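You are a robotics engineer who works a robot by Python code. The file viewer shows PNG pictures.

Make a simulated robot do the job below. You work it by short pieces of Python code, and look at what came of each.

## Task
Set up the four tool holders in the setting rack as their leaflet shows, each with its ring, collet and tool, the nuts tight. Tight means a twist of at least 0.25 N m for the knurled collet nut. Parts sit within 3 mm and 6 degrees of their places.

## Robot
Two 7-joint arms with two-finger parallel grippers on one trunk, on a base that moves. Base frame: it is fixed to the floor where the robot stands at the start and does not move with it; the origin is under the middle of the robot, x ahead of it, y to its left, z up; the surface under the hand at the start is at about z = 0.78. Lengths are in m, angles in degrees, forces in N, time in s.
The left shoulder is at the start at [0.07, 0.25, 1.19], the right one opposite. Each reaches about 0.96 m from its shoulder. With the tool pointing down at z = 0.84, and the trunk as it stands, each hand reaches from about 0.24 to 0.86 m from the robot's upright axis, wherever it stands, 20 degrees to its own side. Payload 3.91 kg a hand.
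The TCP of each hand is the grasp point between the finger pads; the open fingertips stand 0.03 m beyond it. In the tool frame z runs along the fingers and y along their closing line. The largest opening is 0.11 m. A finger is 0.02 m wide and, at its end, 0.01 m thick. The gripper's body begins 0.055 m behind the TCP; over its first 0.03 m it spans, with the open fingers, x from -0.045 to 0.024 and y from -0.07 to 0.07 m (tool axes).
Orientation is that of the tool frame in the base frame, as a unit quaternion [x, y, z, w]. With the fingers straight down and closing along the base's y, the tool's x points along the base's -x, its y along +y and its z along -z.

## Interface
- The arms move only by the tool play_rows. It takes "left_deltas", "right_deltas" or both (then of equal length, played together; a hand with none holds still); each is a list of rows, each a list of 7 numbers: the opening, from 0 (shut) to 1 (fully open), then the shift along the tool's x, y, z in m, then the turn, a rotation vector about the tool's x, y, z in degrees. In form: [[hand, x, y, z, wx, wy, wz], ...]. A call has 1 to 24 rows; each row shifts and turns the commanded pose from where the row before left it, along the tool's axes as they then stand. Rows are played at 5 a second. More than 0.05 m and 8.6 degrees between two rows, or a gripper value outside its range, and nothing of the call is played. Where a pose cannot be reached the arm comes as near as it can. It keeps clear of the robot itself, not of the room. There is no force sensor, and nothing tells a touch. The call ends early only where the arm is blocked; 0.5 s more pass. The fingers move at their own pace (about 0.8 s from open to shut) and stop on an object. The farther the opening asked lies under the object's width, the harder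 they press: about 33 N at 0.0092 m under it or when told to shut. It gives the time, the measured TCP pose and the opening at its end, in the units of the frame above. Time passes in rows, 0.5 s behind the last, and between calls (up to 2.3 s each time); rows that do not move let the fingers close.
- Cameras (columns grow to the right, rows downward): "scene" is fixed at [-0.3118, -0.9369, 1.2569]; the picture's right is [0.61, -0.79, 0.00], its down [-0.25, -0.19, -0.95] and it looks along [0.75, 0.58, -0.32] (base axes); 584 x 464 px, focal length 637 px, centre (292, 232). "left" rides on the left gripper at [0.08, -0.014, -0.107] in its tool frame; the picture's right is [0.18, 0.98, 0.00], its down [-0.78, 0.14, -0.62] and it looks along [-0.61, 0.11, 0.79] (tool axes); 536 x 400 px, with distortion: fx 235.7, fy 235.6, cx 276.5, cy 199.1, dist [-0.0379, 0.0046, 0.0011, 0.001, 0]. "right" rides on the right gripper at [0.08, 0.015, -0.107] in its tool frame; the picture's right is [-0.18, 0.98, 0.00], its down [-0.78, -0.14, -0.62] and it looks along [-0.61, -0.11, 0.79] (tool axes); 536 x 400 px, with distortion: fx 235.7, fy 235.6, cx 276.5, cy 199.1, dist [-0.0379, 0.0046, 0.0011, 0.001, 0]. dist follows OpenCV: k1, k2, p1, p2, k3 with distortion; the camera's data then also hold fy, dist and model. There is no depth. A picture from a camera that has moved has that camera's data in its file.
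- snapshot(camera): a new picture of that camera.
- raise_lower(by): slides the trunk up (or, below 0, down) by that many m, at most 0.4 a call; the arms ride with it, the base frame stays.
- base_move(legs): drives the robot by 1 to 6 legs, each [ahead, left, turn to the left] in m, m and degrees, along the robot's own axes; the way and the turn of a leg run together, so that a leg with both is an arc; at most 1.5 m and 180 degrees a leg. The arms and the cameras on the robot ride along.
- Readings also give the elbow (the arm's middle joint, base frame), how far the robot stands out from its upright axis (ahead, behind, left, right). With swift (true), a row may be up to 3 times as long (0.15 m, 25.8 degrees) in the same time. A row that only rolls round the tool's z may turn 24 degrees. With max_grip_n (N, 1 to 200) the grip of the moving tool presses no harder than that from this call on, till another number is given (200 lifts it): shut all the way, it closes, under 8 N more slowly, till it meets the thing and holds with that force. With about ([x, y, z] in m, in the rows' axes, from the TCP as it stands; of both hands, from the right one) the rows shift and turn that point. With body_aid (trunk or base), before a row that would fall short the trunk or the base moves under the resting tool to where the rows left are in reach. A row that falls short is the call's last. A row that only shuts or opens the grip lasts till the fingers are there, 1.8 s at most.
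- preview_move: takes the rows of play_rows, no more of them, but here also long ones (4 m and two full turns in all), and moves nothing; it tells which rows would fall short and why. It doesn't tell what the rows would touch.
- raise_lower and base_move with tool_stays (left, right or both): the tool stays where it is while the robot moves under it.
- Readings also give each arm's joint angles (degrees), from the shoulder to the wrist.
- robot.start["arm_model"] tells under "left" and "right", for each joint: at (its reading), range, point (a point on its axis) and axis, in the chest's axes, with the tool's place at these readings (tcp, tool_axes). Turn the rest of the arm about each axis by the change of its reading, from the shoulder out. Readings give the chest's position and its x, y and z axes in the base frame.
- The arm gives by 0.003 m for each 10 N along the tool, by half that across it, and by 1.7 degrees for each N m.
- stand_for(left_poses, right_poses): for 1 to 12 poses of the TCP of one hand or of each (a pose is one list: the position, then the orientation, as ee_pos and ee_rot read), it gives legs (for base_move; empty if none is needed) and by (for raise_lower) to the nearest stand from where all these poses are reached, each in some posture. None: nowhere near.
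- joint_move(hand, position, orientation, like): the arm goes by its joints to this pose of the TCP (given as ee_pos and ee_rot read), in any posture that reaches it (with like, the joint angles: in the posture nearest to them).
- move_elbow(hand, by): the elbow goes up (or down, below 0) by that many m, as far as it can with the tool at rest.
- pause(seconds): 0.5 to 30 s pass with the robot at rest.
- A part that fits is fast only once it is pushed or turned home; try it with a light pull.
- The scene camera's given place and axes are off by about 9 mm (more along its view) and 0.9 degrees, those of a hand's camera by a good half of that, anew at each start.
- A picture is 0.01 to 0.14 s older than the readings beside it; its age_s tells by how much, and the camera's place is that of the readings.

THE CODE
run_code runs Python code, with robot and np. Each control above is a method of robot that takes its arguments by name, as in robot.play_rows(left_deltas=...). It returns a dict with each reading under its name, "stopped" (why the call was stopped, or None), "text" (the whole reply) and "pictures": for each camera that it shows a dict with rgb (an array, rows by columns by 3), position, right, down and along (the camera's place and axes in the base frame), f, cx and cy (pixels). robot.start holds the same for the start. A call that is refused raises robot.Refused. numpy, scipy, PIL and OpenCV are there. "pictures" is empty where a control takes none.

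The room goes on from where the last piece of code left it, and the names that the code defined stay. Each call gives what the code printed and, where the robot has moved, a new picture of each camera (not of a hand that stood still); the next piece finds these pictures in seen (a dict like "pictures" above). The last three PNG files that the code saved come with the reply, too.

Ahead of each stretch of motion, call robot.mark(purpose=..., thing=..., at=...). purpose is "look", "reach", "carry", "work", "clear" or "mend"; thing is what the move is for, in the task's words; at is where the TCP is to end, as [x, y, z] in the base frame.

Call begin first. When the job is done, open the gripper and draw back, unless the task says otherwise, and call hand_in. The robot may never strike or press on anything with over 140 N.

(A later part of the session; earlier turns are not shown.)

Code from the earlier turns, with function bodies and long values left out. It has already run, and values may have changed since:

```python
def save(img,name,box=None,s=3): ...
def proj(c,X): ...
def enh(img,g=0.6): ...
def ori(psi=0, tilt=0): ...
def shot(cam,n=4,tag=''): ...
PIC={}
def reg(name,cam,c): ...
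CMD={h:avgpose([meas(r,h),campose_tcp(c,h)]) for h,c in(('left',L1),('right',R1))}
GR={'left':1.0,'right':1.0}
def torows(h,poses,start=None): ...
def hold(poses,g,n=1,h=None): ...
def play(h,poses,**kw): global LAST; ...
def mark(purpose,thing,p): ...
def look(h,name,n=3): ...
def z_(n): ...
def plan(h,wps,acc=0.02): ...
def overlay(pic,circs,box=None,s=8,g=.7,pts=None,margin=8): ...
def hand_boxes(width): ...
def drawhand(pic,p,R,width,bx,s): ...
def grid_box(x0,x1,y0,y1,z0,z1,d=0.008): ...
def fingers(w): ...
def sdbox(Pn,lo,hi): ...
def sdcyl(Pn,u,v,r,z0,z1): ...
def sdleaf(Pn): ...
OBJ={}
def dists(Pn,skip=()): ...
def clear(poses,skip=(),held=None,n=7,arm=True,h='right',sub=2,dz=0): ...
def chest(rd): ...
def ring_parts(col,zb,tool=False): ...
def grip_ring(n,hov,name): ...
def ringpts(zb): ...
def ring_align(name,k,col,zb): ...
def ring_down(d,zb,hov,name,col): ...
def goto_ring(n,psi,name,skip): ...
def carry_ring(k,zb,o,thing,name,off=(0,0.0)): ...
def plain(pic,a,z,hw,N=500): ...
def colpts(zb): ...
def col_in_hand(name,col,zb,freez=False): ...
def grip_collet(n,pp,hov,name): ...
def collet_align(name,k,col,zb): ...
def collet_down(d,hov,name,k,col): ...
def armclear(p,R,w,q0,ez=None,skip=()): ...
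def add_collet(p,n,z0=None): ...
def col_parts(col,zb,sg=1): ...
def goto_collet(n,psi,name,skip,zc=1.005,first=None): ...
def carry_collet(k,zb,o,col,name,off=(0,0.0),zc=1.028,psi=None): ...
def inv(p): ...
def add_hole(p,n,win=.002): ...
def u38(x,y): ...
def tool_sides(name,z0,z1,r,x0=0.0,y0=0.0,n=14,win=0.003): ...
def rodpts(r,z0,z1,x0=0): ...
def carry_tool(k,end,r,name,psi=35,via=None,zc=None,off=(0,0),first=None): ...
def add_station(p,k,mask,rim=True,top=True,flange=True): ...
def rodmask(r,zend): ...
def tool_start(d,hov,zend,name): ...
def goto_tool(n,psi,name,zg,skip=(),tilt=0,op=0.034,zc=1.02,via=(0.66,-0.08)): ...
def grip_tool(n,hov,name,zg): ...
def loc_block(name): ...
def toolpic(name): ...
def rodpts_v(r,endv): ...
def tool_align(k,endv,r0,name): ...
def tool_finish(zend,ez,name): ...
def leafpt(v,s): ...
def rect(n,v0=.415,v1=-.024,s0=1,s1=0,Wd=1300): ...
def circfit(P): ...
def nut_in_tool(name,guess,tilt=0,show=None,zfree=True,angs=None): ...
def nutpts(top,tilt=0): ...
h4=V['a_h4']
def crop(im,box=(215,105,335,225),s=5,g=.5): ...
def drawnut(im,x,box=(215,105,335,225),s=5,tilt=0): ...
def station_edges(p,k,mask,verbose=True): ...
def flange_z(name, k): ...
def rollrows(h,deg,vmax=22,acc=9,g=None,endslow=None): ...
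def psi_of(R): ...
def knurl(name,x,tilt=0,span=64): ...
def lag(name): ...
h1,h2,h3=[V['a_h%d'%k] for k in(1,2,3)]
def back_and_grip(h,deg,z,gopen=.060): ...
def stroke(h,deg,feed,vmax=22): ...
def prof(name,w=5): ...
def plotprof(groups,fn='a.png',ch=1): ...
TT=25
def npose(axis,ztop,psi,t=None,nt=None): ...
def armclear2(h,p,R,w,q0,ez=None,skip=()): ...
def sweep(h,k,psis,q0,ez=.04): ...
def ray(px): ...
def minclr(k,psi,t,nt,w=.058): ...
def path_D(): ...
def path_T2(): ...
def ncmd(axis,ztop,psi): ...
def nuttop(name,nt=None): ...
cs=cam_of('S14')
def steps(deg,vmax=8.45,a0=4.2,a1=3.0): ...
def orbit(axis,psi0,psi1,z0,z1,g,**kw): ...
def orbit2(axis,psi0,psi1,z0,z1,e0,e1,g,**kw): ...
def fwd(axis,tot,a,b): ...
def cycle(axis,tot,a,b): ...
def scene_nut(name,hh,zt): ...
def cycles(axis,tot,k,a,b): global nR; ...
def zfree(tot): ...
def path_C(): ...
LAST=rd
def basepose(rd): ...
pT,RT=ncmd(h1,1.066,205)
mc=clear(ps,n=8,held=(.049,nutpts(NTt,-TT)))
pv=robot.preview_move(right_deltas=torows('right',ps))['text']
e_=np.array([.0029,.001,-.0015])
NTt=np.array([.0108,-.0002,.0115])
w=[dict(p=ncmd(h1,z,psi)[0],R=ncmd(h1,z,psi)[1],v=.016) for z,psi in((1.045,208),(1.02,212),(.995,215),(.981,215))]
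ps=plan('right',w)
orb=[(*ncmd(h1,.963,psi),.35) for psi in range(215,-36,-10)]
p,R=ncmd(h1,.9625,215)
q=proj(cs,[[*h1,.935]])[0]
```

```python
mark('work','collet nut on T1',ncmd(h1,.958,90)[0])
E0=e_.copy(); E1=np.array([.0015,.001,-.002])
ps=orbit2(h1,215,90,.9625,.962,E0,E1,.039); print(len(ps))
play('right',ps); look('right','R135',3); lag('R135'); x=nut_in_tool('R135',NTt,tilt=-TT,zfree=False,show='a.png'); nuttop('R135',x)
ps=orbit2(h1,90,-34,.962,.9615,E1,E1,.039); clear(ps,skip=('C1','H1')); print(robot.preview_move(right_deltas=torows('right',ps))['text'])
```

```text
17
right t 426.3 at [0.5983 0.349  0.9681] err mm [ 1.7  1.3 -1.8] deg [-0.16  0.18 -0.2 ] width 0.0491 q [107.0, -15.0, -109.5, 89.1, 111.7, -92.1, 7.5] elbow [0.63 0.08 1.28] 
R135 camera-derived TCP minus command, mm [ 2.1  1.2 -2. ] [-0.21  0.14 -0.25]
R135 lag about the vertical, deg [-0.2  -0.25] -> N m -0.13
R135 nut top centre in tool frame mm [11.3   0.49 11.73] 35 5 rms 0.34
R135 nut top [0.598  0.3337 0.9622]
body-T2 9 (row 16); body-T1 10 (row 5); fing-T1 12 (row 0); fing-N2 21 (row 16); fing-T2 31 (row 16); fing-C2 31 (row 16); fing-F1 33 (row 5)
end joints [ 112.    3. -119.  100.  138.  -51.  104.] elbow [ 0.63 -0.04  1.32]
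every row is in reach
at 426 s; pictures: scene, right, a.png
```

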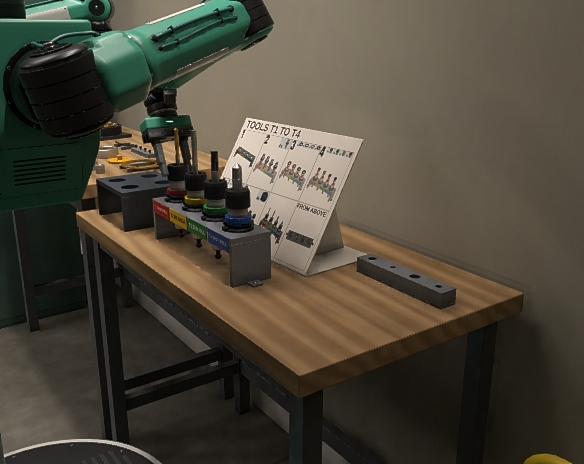

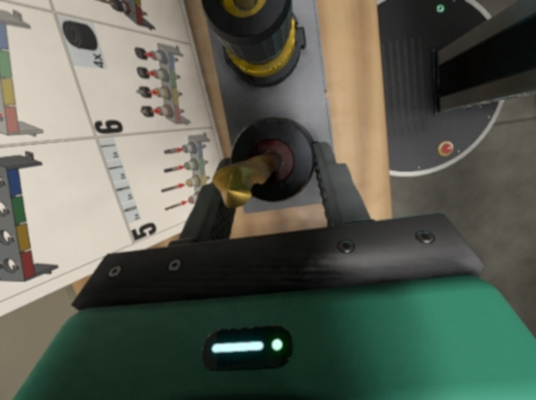

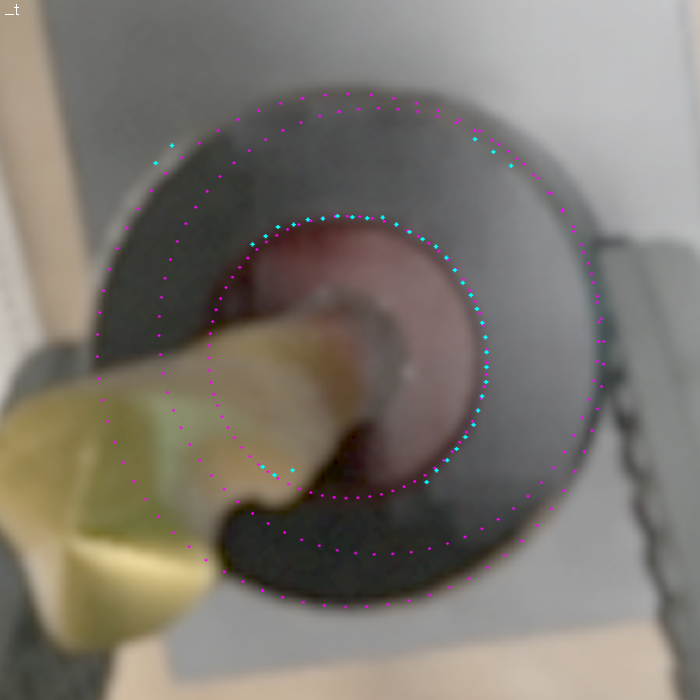

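```python
play('right',ps); tot1=249; look('right','R136',3); lag('R136'); x=nut_in_tool('R136',NTt,tilt=-TT,zfree=False); nuttop('R136',x)
def zf1(tot): return .9625-.0015*tot/360
E2=np.array([.0012,.0005,-.002])
ps=hold([],.066,1,'right')+orbit2(h1,-34,214,.9615,zf1(tot1)+.0005,E1,E2,.066,vmax=13,a0=4.5,a1=3.6); print(len(ps)); clear(ps,skip=('C1','H1'))
```

```text
right t 429.9 at [0.6115 0.3245 0.9677] err mm [ 2.4 -0.5 -1.7] deg [ 0.26  0.14 -0.39] width 0.0489 q [111.2, 4.1, -118.3, 100.3, 136.3, -51.3, 104.9] elbow [ 0.64 -0.05  1.31] 
R136 camera-derived TCP minus command, mm [ 1.5 -1.7 -2.5] [ 0.25  0.11 -0.22]
R136 lag about the vertical, deg [-0.39 -0.22] -> N m -0.18
R136 nut top centre in tool frame mm [11.68  0.31 11.91] 50 21 rms 0.4
R136 nut top [0.5983 0.333  0.9615]
23
body-T2 9 (row 0); fing-N2 10 (row 2); body-T1 10 (row 5); fing-T2 17 (row 0); fing-C2 20 (row 2); fing-H2 24 (row 2); fing-T1 26 (row 13)
end joints [ 113.    1. -112.  121.   71.  -59.  -85.] elbow [ 0.63 -0.02  1.32]
at 430 s; pictures: scene, right
```

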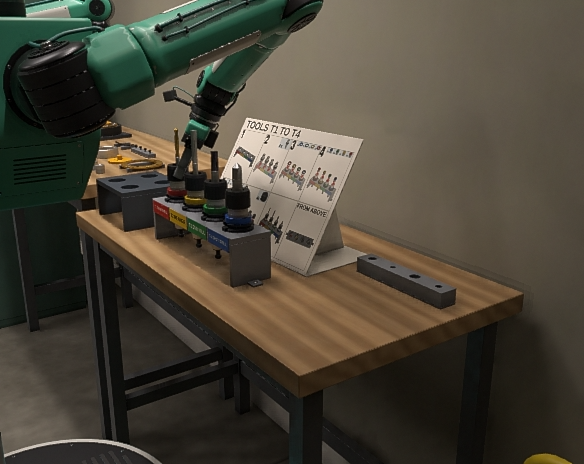

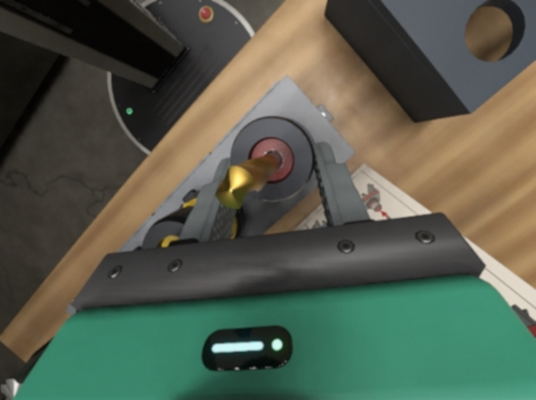

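```python
KW=dict(vmax=8.5,a0=5.5,a1=4.2); A1,B1_=158,-34
E1=np.array([.002,0,-.002]); E2=np.array([.0005,.001,-.002])
play('right',hold([],.062,1,'right'))
ps=orbit2(h1,-34,A1,.9615,zf1(tot1)+.0005,np.array([.0015,.001,-.002]),E2,.062,**KW); print(len(ps))
play('right',ps); look('right','R137',3); x=nut_in_tool('R137',NTt,tilt=-TT,zfree=False,show='a.png'); nuttop('R137',x)
```

```text
right t 430.4 at [0.6109 0.3251 0.9662] err mm [ 1.7  0.  -3.2] deg [ 0.17  0.15 -0.26] width 0.0621 q [111.1, 4.0, -118.3, 100.3, 136.3, -51.2, 105.0] elbow [ 0.63 -0.05  1.31] 
24
right t 435.5 at [0.586  0.3384 0.9664] err mm [ 1.8  0.1 -3.4] deg [-0.26  0.18 -0.16] width 0.0621 q [110.5, -10.9, -108.7, 109.2, 86.0, -81.9, -38.5] elbow [0.62 0.06 1.3 ] 
R137 camera-derived TCP minus command, mm [ 2.1  0.9 -2.9] [-0.2   0.05 -0.28]
R137 nut top centre in tool frame mm [ 9.75 -0.17 11.01] 40 12 rms 0.39
R137 nut top [0.5987 0.3339 0.9608]
at 436 s; pictures: scene, right, a.png
```

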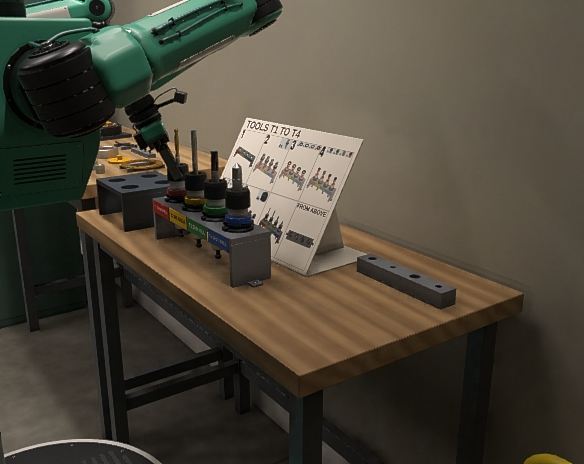

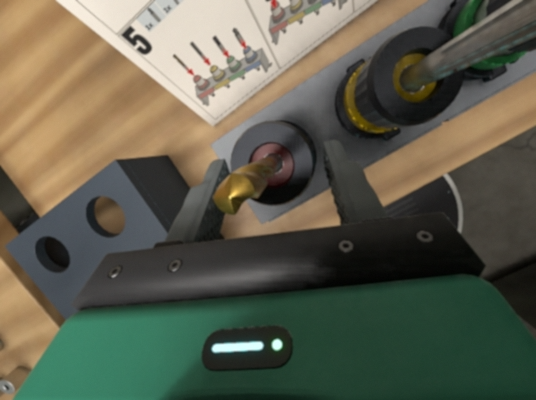

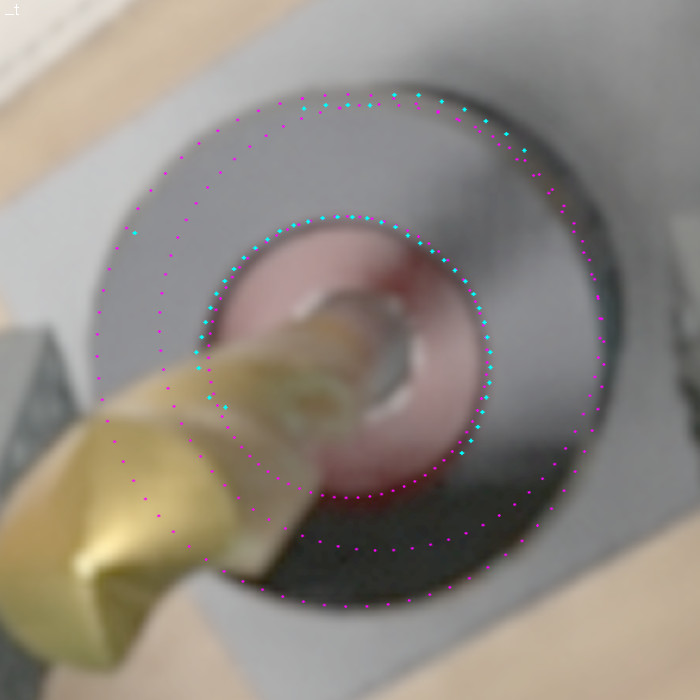

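```python
EA=np.array([.0013,.0007,-.003]); EB=np.array([.0019,.0003,-.0028]); nR=138
def zf1(tot): return .9628-.0015*tot/360
def fwd1(tot,deg=192,g=.039,**kw):
    global nR
    play('right',hold([],g,1,'right'))
    play('right',orbit2(h1,A1,A1-deg,zf1(tot),zf1(tot+deg)-.0006,EA,EB,g,**{**KW,**kw}))
    n='R%d'%nR; nR+=1; look('right',n,3); l=lag(n); x=nut_in_tool(n,NTt,tilt=-TT,zfree=False); nuttop(n,x); print('total',tot+deg); return tot+deg,l
def back1(tot):
    play('right',hold([],.062,1,'right'))
    play('right',orbit2(h1,B1_,A1,zf1(tot)-.0006,zf1(tot),EB,EA,.062,**KW))
tot1,l=fwd1(tot1); assert l<.45
back1(tot1); tot1,l=fwd1(tot1)
save(np.hstack([overlay('S19',[(*h1,.958-.0323,.0248)],box=(q[0],q[1],26),s=520,g=.6),scene_nut('S20',h1,.958)]),'b.png',s=1)
```

```text
right t 436.1 at [0.5836 0.3391 0.9662] err mm [-0.6  0.8 -3.6] deg [-0.03 -0.17 -0.2 ] width 0.0498 q [110.5, -10.9, -108.7, 109.6, 85.7, -81.8, -38.2] elbow [0.62 0.06 1.3 ] 
right t 441.2 at [0.6085 0.3259 0.9657] err mm [-0.2  0.2 -3.3] deg [ 0.23  0.35 -0.09] width 0.0498 q [110.5, 4.3, -117.6, 100.5, 135.3, -51.8, 105.8] elbow [ 0.63 -0.05  1.31] 
R138 camera-derived TCP minus command, mm [ 1.5 -0.7 -2.3] [ 0.18  0.09 -0.17]
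R138 lag about the vertical, deg [-0.09 -0.17] -> N m -0.08
R138 nut top centre in tool frame mm [ 9.89  0.24 11.08] 51 20 rms 0.41
R138 nut top [0.5982 0.3333 0.9604]
total 441
right t 441.8 at [0.6112 0.326  0.9653] err mm [ 2.5  0.3 -3.7] deg [-0.22 -0.04 -0.27] width 0.0623 q [110.7, 4.2, -117.8, 100.5, 135.1, -51.7, 106.0] elbow [ 0.64 -0.05  1.31] 
right t 446.9 at [0.5853 0.3381 0.9659] err mm [ 1.9 -0.5 -3.9] deg [ 0.08 -0.19 -0.21] width 0.0623 q [109.9, -10.6, -108.5, 109.7, 85.2, -82.3, -38.0] elbow [0.63 0.05 1.3 ] 
right t 447.4 at [0.5835 0.3382 0.9668] err mm [ 0.1 -0.5 -3. ] deg [-0.05 -0.05 -0.1 ] width 0.048 q [110.0, -10.7, -108.4, 109.7, 85.4, -82.4, -38.2] elbow [0.63 0.06 1.31] 
right t 452.5 at [0.608  0.3254 0.9661] err mm [-0.7 -0.3 -2.1] deg [ 0.16  0.27 -0.35] width 0.048 q [109.9, 4.8, -116.8, 100.6, 134.3, -52.2, 106.6] elbow [ 0.64 -0.06  1.3 ] 
R139 camera-derived TCP minus command, mm [-1.4 -1.2 -1.9] [ 0.14  0.33 -0.33]
R139 lag about the vertical, deg [-0.35 -0.33] -> N m -0.2
R139 nut top centre in tool frame mm [ 9.78  0.3  11.02] 51 21 rms 0.41
R139 nut top [0.5966 0.3329 0.9605]
total 633
at 452 s; pictures: scene, right, b.png
```

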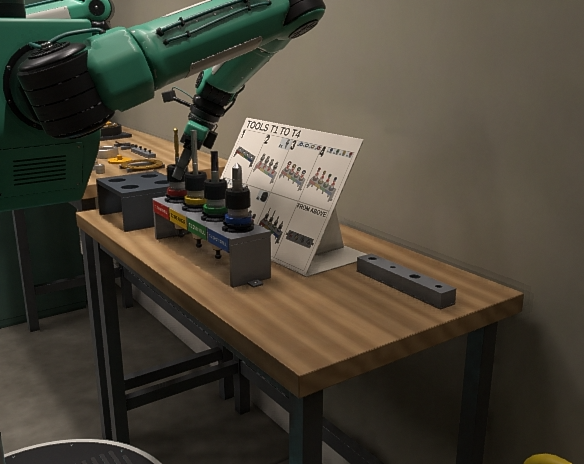

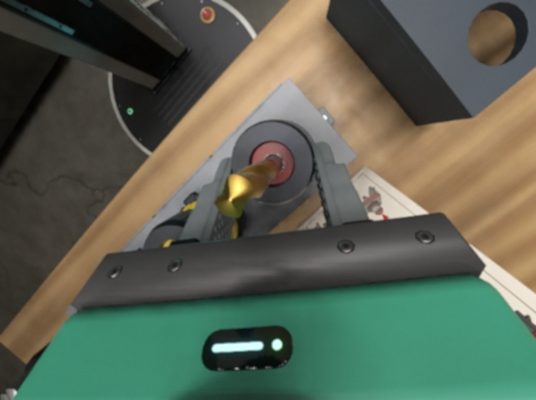

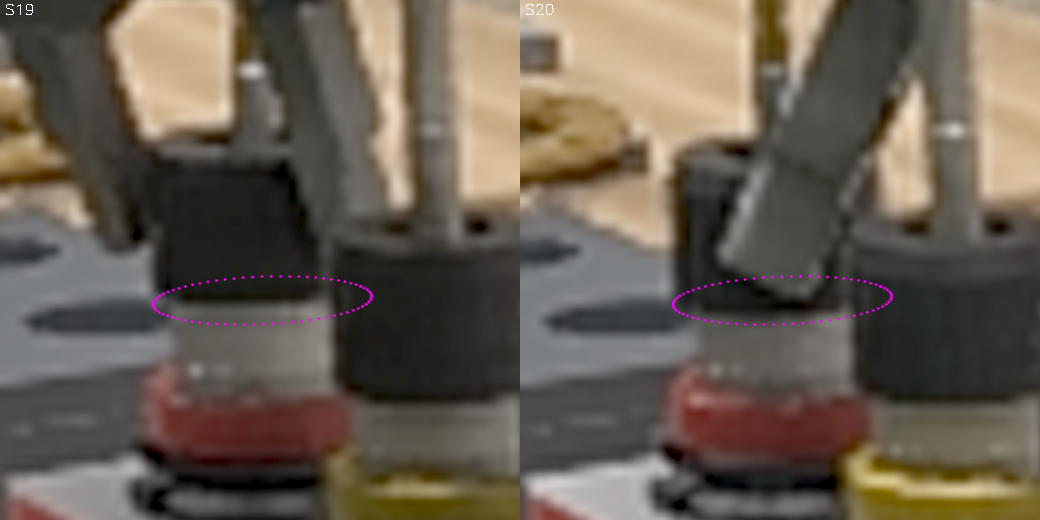

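```python
EA=np.array([.002,.0004,-.003]); EB=np.array([.0016,.0002,-.0028])
for i in range(2):
    back1(tot1); tot1,l=fwd1(tot1); assert l<.45
back1(tot1); psi_now=A1-132; tot1,l=fwd1(tot1,deg=132,a1=2.0)
save(np.hstack([overlay('S20',[(*h1,.958-.0323,.0248)],box=(q[0],q[1],26),s=520,g=.6),scene_nut('S21',h1,.958)]),'b.png',s=1)
```

```text
right t 453.2 at [0.6086 0.3234 0.9654] err mm [-0.1 -2.3 -2.8] deg [-0.13 -0.03 -0.44] width 0.0622 q [110.1, 4.7, -117.1, 100.7, 134.0, -52.1, 106.8] elbow [ 0.64 -0.05  1.31] 
right t 458.3 at [0.5828 0.3363 0.9648] err mm [ 0.1 -2.7 -4.2] deg [-0.07 -0.05  0.  ] width 0.0622 q [109.8, -10.7, -108.6, 109.9, 85.1, -82.2, -38.0] elbow [0.63 0.05 1.3 ] 
right t 459.0 at [0.5828 0.338  0.9646] err mm [ 0.1 -1.  -4.4] deg [0.05 0.19 0.05] width 0.0496 q [109.8, -10.7, -108.5, 109.8, 85.2, -82.3, -38.1] elbow [0.63 0.06 1.3 ] 
right t 464.2 at [0.6084 0.3253 0.9639] err mm [-0.6 -0.5 -3.5] deg [ 0.08  0.14 -0.09] width 0.0495 q [109.2, 4.9, -116.5, 100.7, 133.0, -52.4, 107.2] elbow [ 0.64 -0.06  1.3 ] 
R140 camera-derived TCP minus command, mm [-1.2 -1.7 -4. ] [ 0.06  0.13 -0.24]
R140 lag about the vertical, deg [-0.09 -0.24] -> N m -0.1
R140 nut top centre in tool frame mm [10.31  0.28 11.27] 51 21 rms 0.43
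R140 nut top [0.5965 0.3329 0.9579]
total 825
right t 464.9 at [0.6081 0.324  0.9627] err mm [-1.  -1.9 -4.7] deg [ 0.1   0.25 -0.08] width 0.0624 q [109.1, 5.0, -116.6, 100.7, 133.0, -52.5, 107.2] elbow [ 0.64 -0.06  1.3 ] 
right t 470.1 at [0.5826 0.3371 0.9616] err mm [-0.1 -1.8 -6.6] deg [-0.02 -0.05 -0.21] width 0.0624 q [109.3, -10.7, -108.5, 110.1, 84.7, -82.7, -37.5] elbow [0.63 0.05 1.3 ] 
right t 470.8 at [0.5835 0.3377 0.9639] err mm [ 0.8 -1.3 -4.3] deg [ 0.04 -0.17  0.04] width 0.0489 q [109.3, -10.6, -108.5, 110.0, 84.5, -82.6, -37.8] elbow [0.63 0.05 1.3 ] 
right t 476.0 at [0.6089 0.3236 0.9619] err mm [-0.1 -2.2 -4.7] deg [ 0.28  0.14 -0.29] width 0.0483 q [109.0, 5.3, -116.4, 100.8, 132.8, -52.3, 107.3] elbow [ 0.64 -0.06  1.3 ] 
R141 camera-derived TCP minus command, mm [-0.7 -2.7 -4.4] [ 0.36  0.23 -0.35]
R141 lag about the vertical, deg [-0.29 -0.35] -> N m -0.19
R141 nut top centre in tool frame mm [11.34  0.37 11.75] 49 21 rms 0.45
R141 nut top [0.5962 0.3323 0.9563]
total 1017
right t 476.7 at [0.6086 0.3218 0.9613] err mm [-0.4 -4.  -5.3] deg [-0.11 -0.06 -0.29] width 0.0622 q [109.2, 5.1, -116.6, 101.0, 132.6, -52.2, 107.7] elbow [ 0.64 -0.06  1.3 ] 
right t 481.7 at [0.5809 0.3358 0.9623] err mm [-1.8 -3.2 -5.1] deg [ 0.2  -0.17 -0.15] width 0.0622 q [108.6, -10.3, -108.1, 110.4, 84.0, -83.4, -37.3] elbow [0.63 0.05 1.3 ] 
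right t 482.5 at [0.5822 0.3378 0.963 ] err mm [-0.5 -1.2 -4.4] deg [ 0.42 -0.18 -0.1 ] width 0.0495 q [108.7, -10.3, -107.9, 110.3, 83.9, -83.3, -37.4] elbow [0.63 0.05 1.29] 
right t 486.3 at [0.6081 0.3392 0.9604] err mm [-1.7 -1.3 -5.7] deg [ 0.36 -0.06  1.01] width 0.0479 q [102.0, -5.6, -108.8, 86.8, 125.4, -83.6, 56.6] elbow [0.65 0.02 1.25] 
R142 camera-derived TCP minus command, mm [-0.9 -3.4 -3.5] [ 0.28 -0.16  0.92]
R142 lag about the vertical, deg [1.01 0.92] -> N m 0.57
R142 nut top centre in tool frame mm [ 8.92  0.26 10.62] 51 21 rms 0.52
R142 nut top [0.5972 0.3327 0.9556]
total 1149
at 486 s; pictures: scene, right, b.png
```

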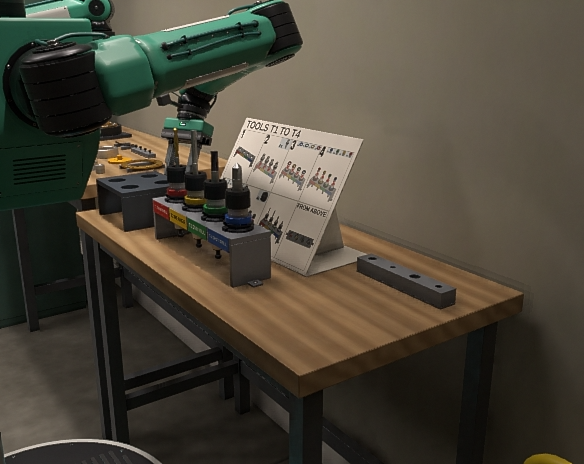

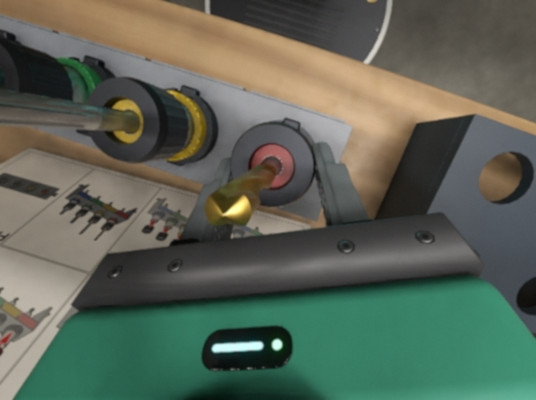

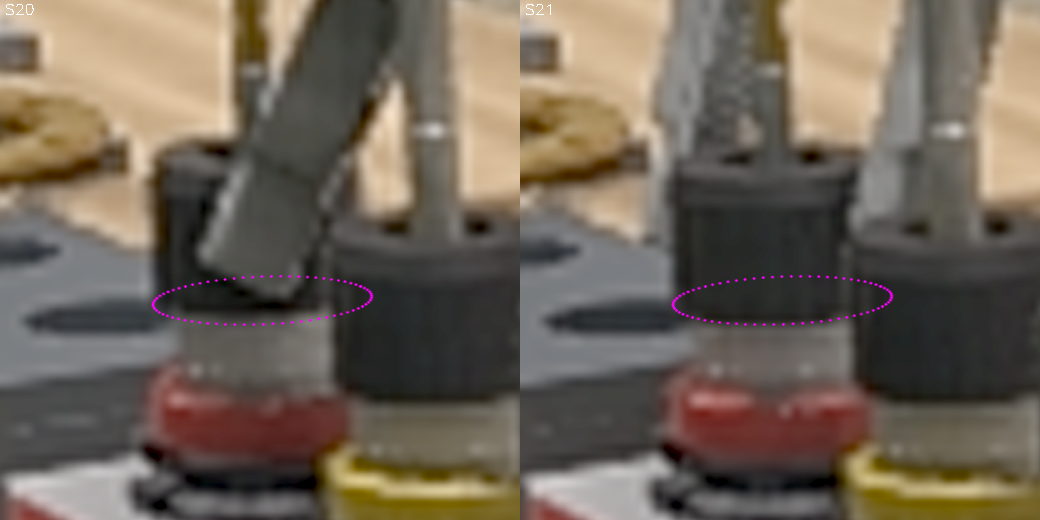

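```python
zc=zf1(tot1)-.0006
play('right',orbit2(h1,psi_now,psi_now-10,zc,zc,EB,EB+[-.002,-.0022,-.002],0.0,vmax=4)); psi_now-=10
look('right','R143',4); lag('R143'); x=nut_in_tool('R143',NTt,tilt=-TT,zfree=False); nuttop('R143',x)
OBJ['N1']=(*h1,.025,.923,.958)
p0,R0=CMD['right']
def path_out(): return plan('right',[dict(p=p0+[0.02,.005,.055],v=.025,b=.02),dict(p=p0+[.025,.005,.16],v=.04,b=.04),dict(p=[.57,.10,1.17],R=ori(16,0),g=.075)],rot=8.5)
sv=(CMD['right'],GR['right']); GR['right']=0.064/.11
ps=path_out(); print(len(ps)); mc=clear(ps,n=8,skip=('N1','H1','C1'))
CMD['right'],GR['right']=sv
print(robot.preview_move(right_deltas=torows('right',ps))['text'])
```

```text
right t 487.3 at [0.6091 0.3385 0.9618] err mm [-3.7 -1.8 -6.3] deg [ 0.28 -0.1   1.15] width 0.0481 q [102.3, -4.0, -109.6, 87.8, 127.5, -79.9, 64.2] elbow [0.65 0.01 1.25] 
R143 camera-derived TCP minus command, mm [-4.1 -3.5 -6.5] [ 0.18 -0.06  1.17]
R143 lag about the vertical, deg [1.15 1.17] -> N m 0.68
R143 nut top centre in tool frame mm [ 9.    0.2  10.66] 51 21 rms 0.55
R143 nut top [0.5967 0.3341 0.9558]
13
body-T1 15 (row 0); fing-T1 24 (row 0); fing-N2 26 (row 0); fing-H2 33 (row 0); fing-C2 34 (row 0); fing-F1 38 (row 0); wrist-T1 42 (row 0); fing-T2 44 (row 0)
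end joints [128.  37. -98. 125. 123. -86.  69.] elbow [ 0.52 -0.27  1.38]
every row is in reach
at 487 s; pictures: scene, right
```

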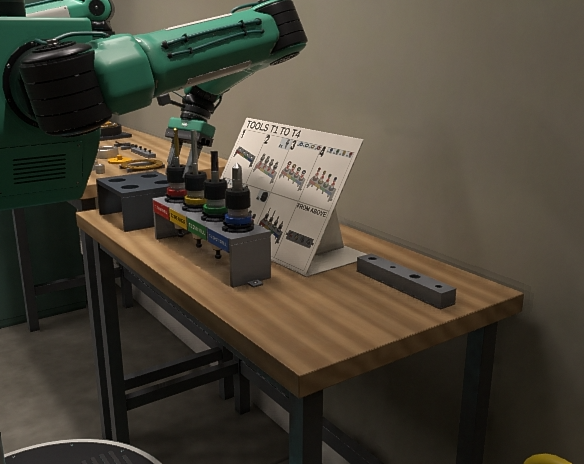

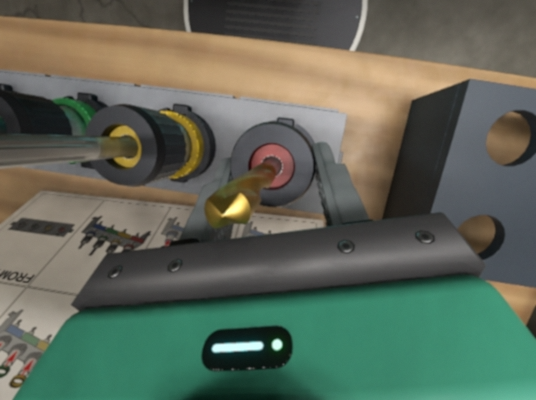

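```python
pE=np.array([.60,.16,1.18])
def path_out(): return plan('right',[dict(p=p0+[0.02,.005,.055],v=.025,b=.02),dict(p=p0+[.025,.005,.17],v=.04,b=.04),dict(p=pE,R=ori(12,-8),g=.075)],rot=8.5)
mark('clear','collet nut on T1',pE)
play('right',hold([],.064,1,'right'))
ps=path_out(); mc=clear(ps,n=6,skip=('N1','H1','C1')); assert mc>.01
play('right',ps); look('right','R144',6)
save(enh(PIC['R144'][1]['rgb'],.7),'a.png',box=(100,60,460,240),s=4)
c=shot('scene',8); reg('S22','scene',c); q=proj(cs,[[*(h2+h3)/2,.95]])[0]
save(overlay('S22',[(*hh,.958-.0323,.0248) for hh in(h1,h2,h3,h4)]+[(*hh,.905,.0264) for hh in(h1,h2,h3,h4)],box=(q[0],q[1],68),s=1088,g=.6),'b.png',s=1)
cl=shot('left',6); save(enh(cl['rgb'],.7),'c.png',box=(0,130,180,300),s=5)
```

```text
right t 488.1 at [0.6125 0.337  0.9621] err mm [-0.3 -3.3 -6. ] deg [ 0.04 -0.03 -0.33] width 0.0641 q [102.4, -3.6, -109.6, 87.7, 127.7, -79.8, 65.1] elbow [0.65 0.01 1.25] 
body-T1 15 (row 0); fing-T1 24 (row 0); fing-N2 26 (row 0); fing-H2 33 (row 0); fing-C2 35 (row 0); fing-F1 39 (row 0)
end joints [125.  27. -99. 112. 130. -88.  70.] elbow [ 0.56 -0.2   1.39]
right t 490.8 at [0.5991 0.1545 1.1741] err mm [-0.9 -5.5 -5.9] deg [ 0.01  0.16 -0.19] width 0.0742 q [125.0, 27.4, -99.9, 114.5, 128.5, -86.5, 70.8] elbow [ 0.56 -0.21  1.39] 
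R144 camera-derived TCP minus command, mm [ 0.5 -4.  -6.7] [ 0.03  0.16 -0.36]
at 491 s; pictures: scene, right, a.png, b.png, c.png
```

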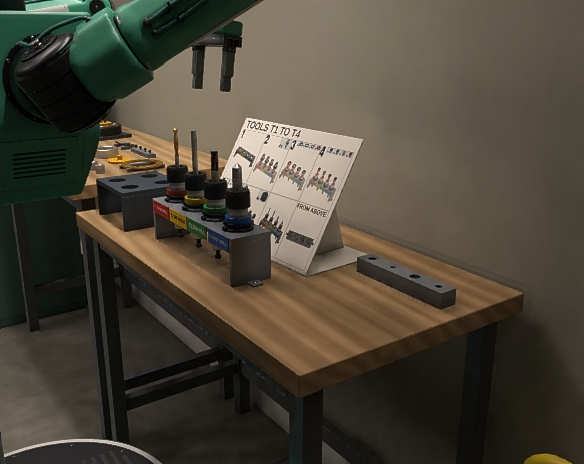

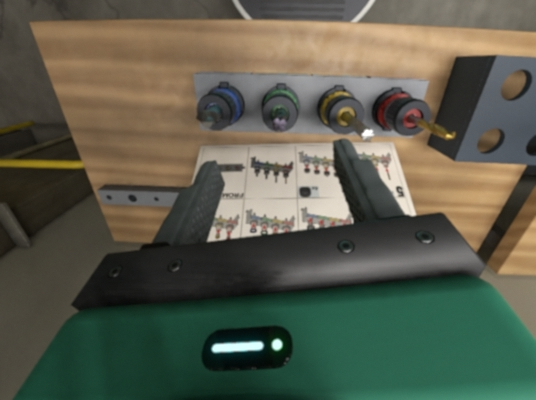

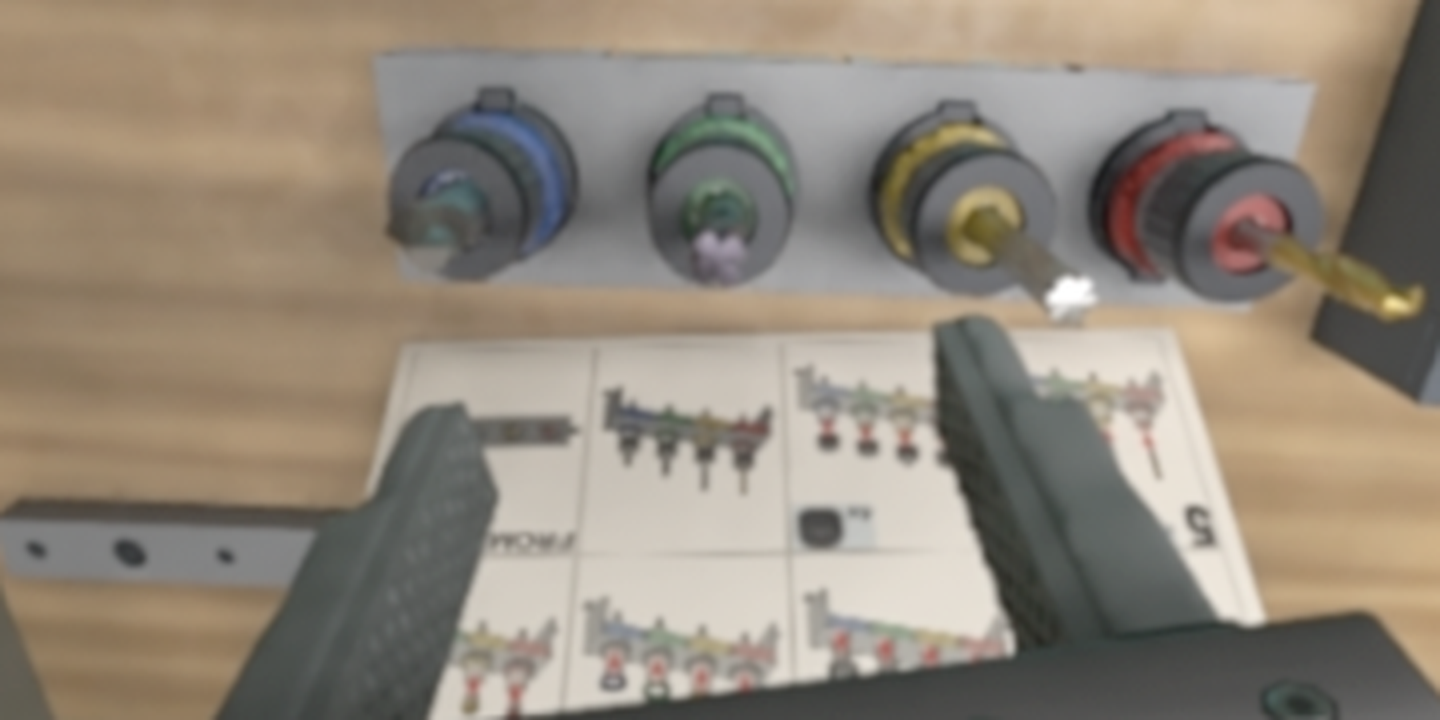

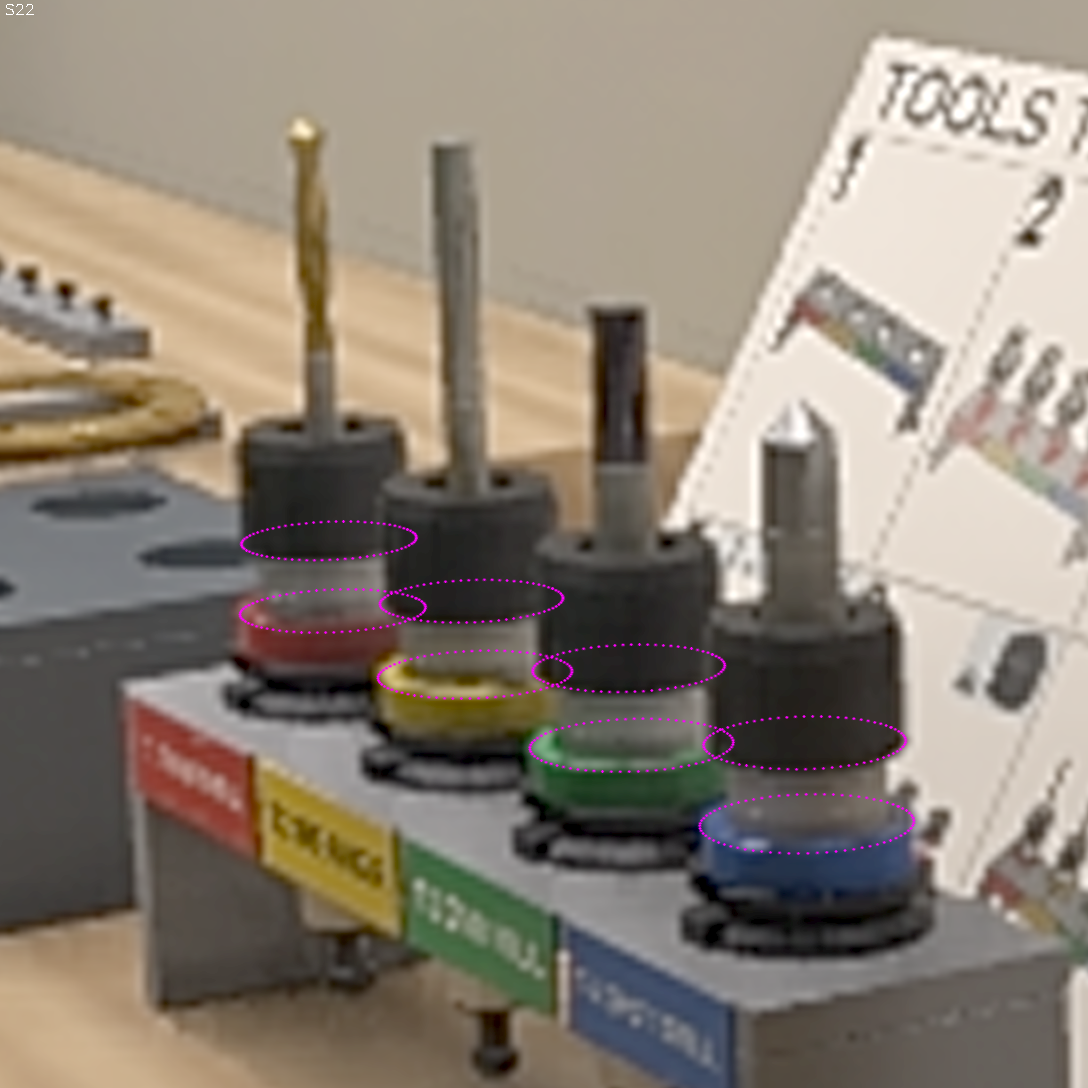

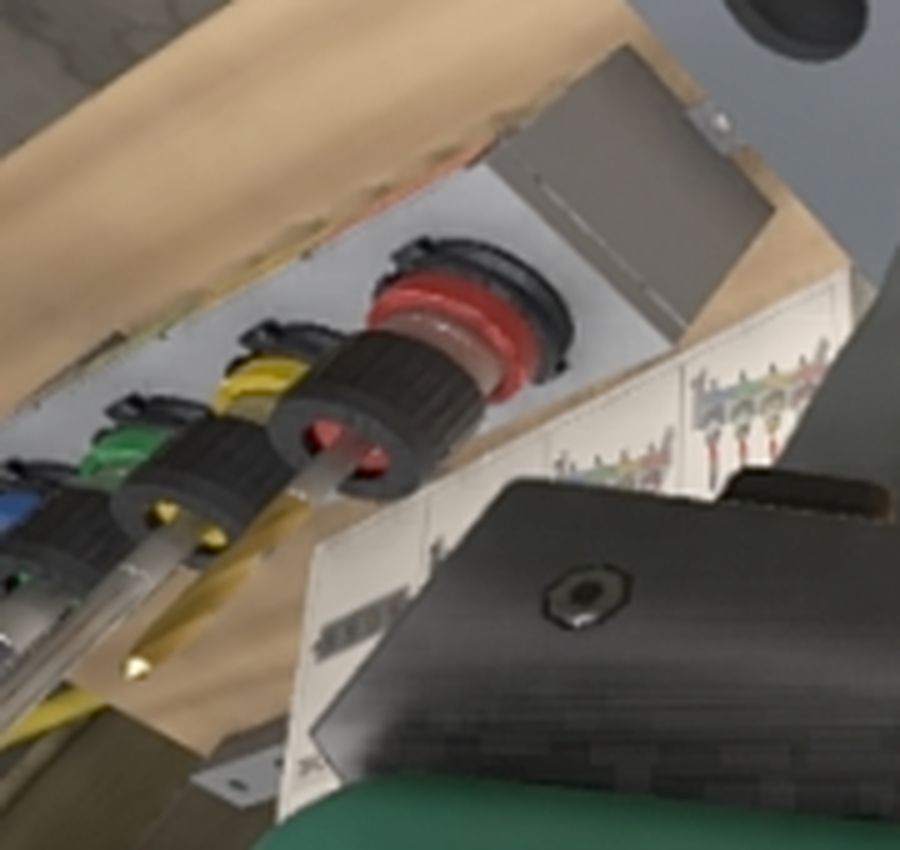

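```python
circ=[(*hh,z_('flB'),.0309) for hh in(h1,h2,h3,h4)]+[(*hh,.958,.023) for hh in(h1,h2,h3,h4)]+[(*h1,1.046,.0008),(*h2,1.051,.006),(*h3,1.021,.008),(*h4,1.0105,.0008)]
im=overlay('R144',circ,s=1500,margin=8,g=.6); save(im[520:1000],'a.png',s=1)
q=proj(cs,[[*(h2+h3)/2,.95]])[0]
save(np.hstack([overlay(n,circ[:4]+circ[8:],box=(q[0],q[1],68),s=816,g=.6) for n in('S13','S22')]),'b.png',s=1)
print(LAST['left_gripper_width'], LAST['right_gripper_width'])
```

```text
0.0642 0.0742
at 491 s; pictures: a.png, b.png
```

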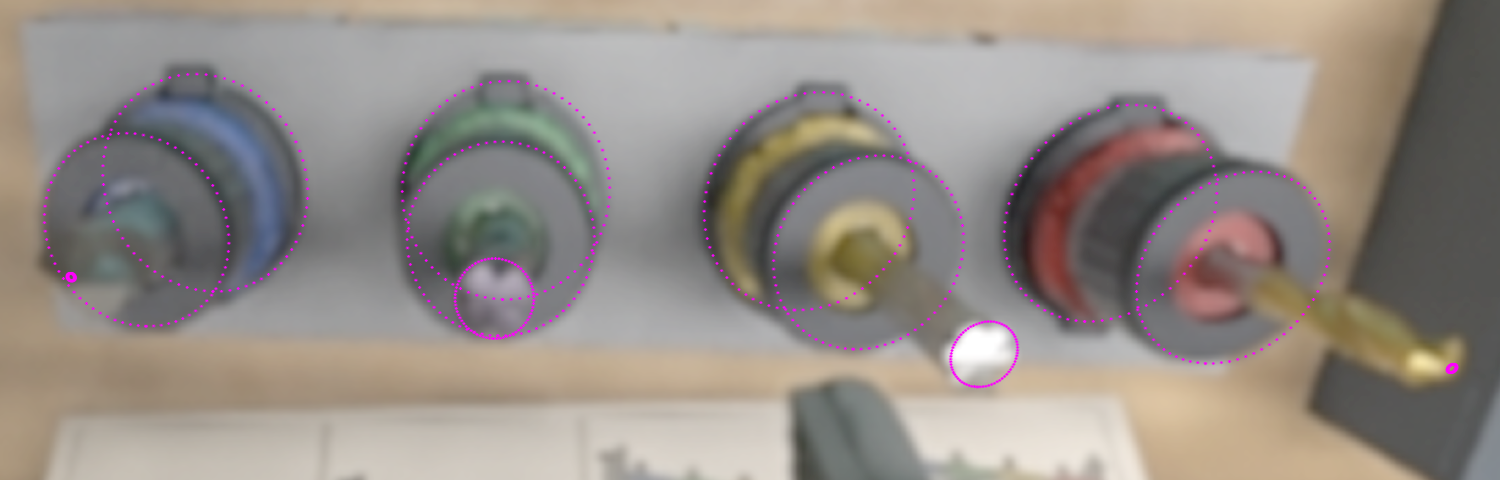

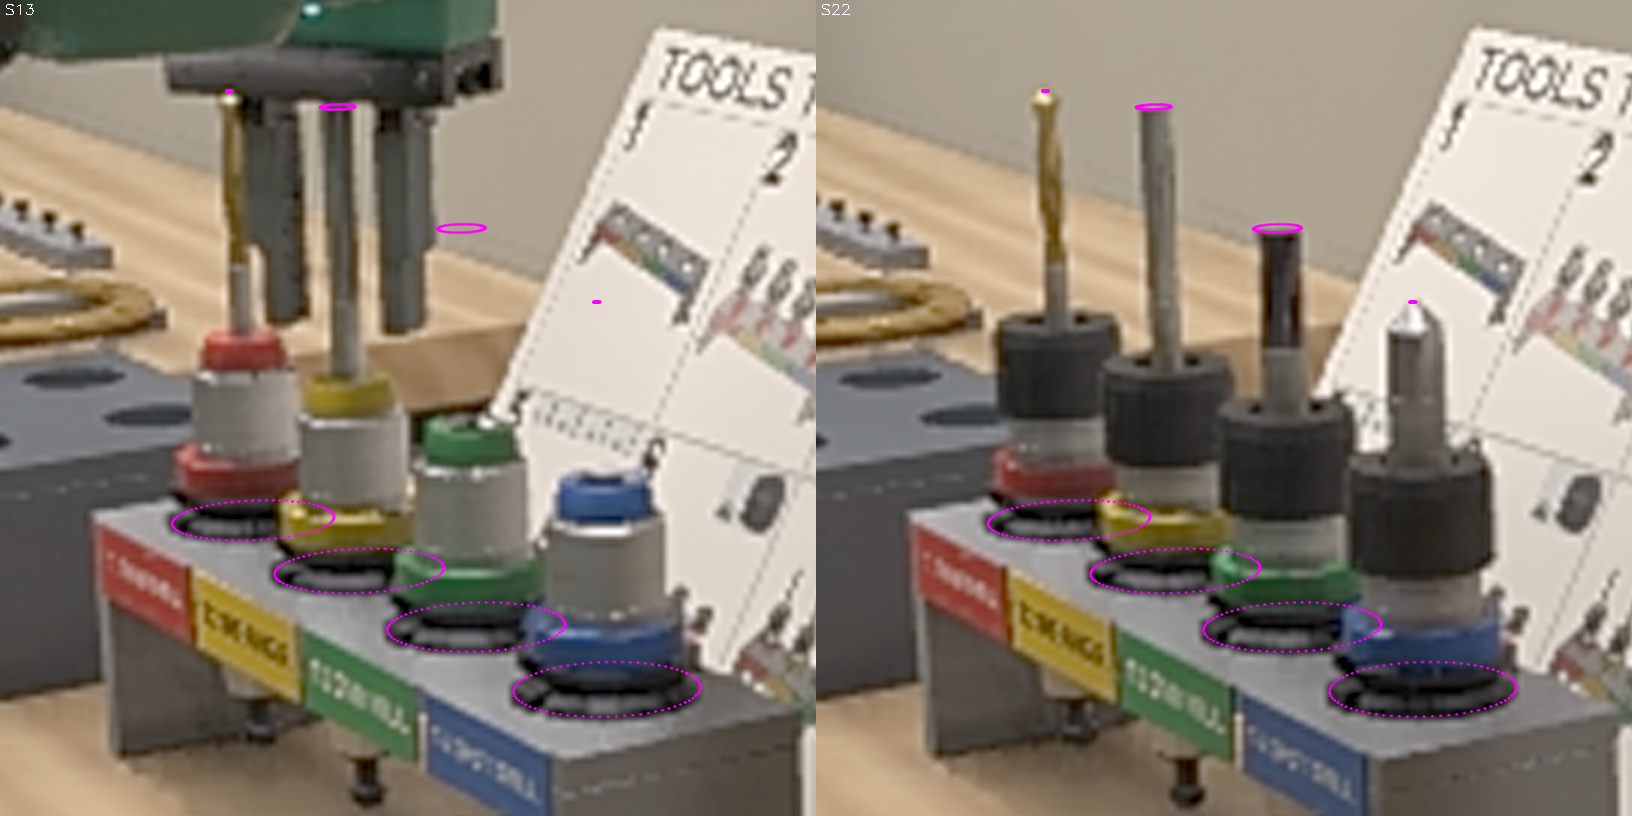

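Request:
hand_in()

```text
Handed in.
```

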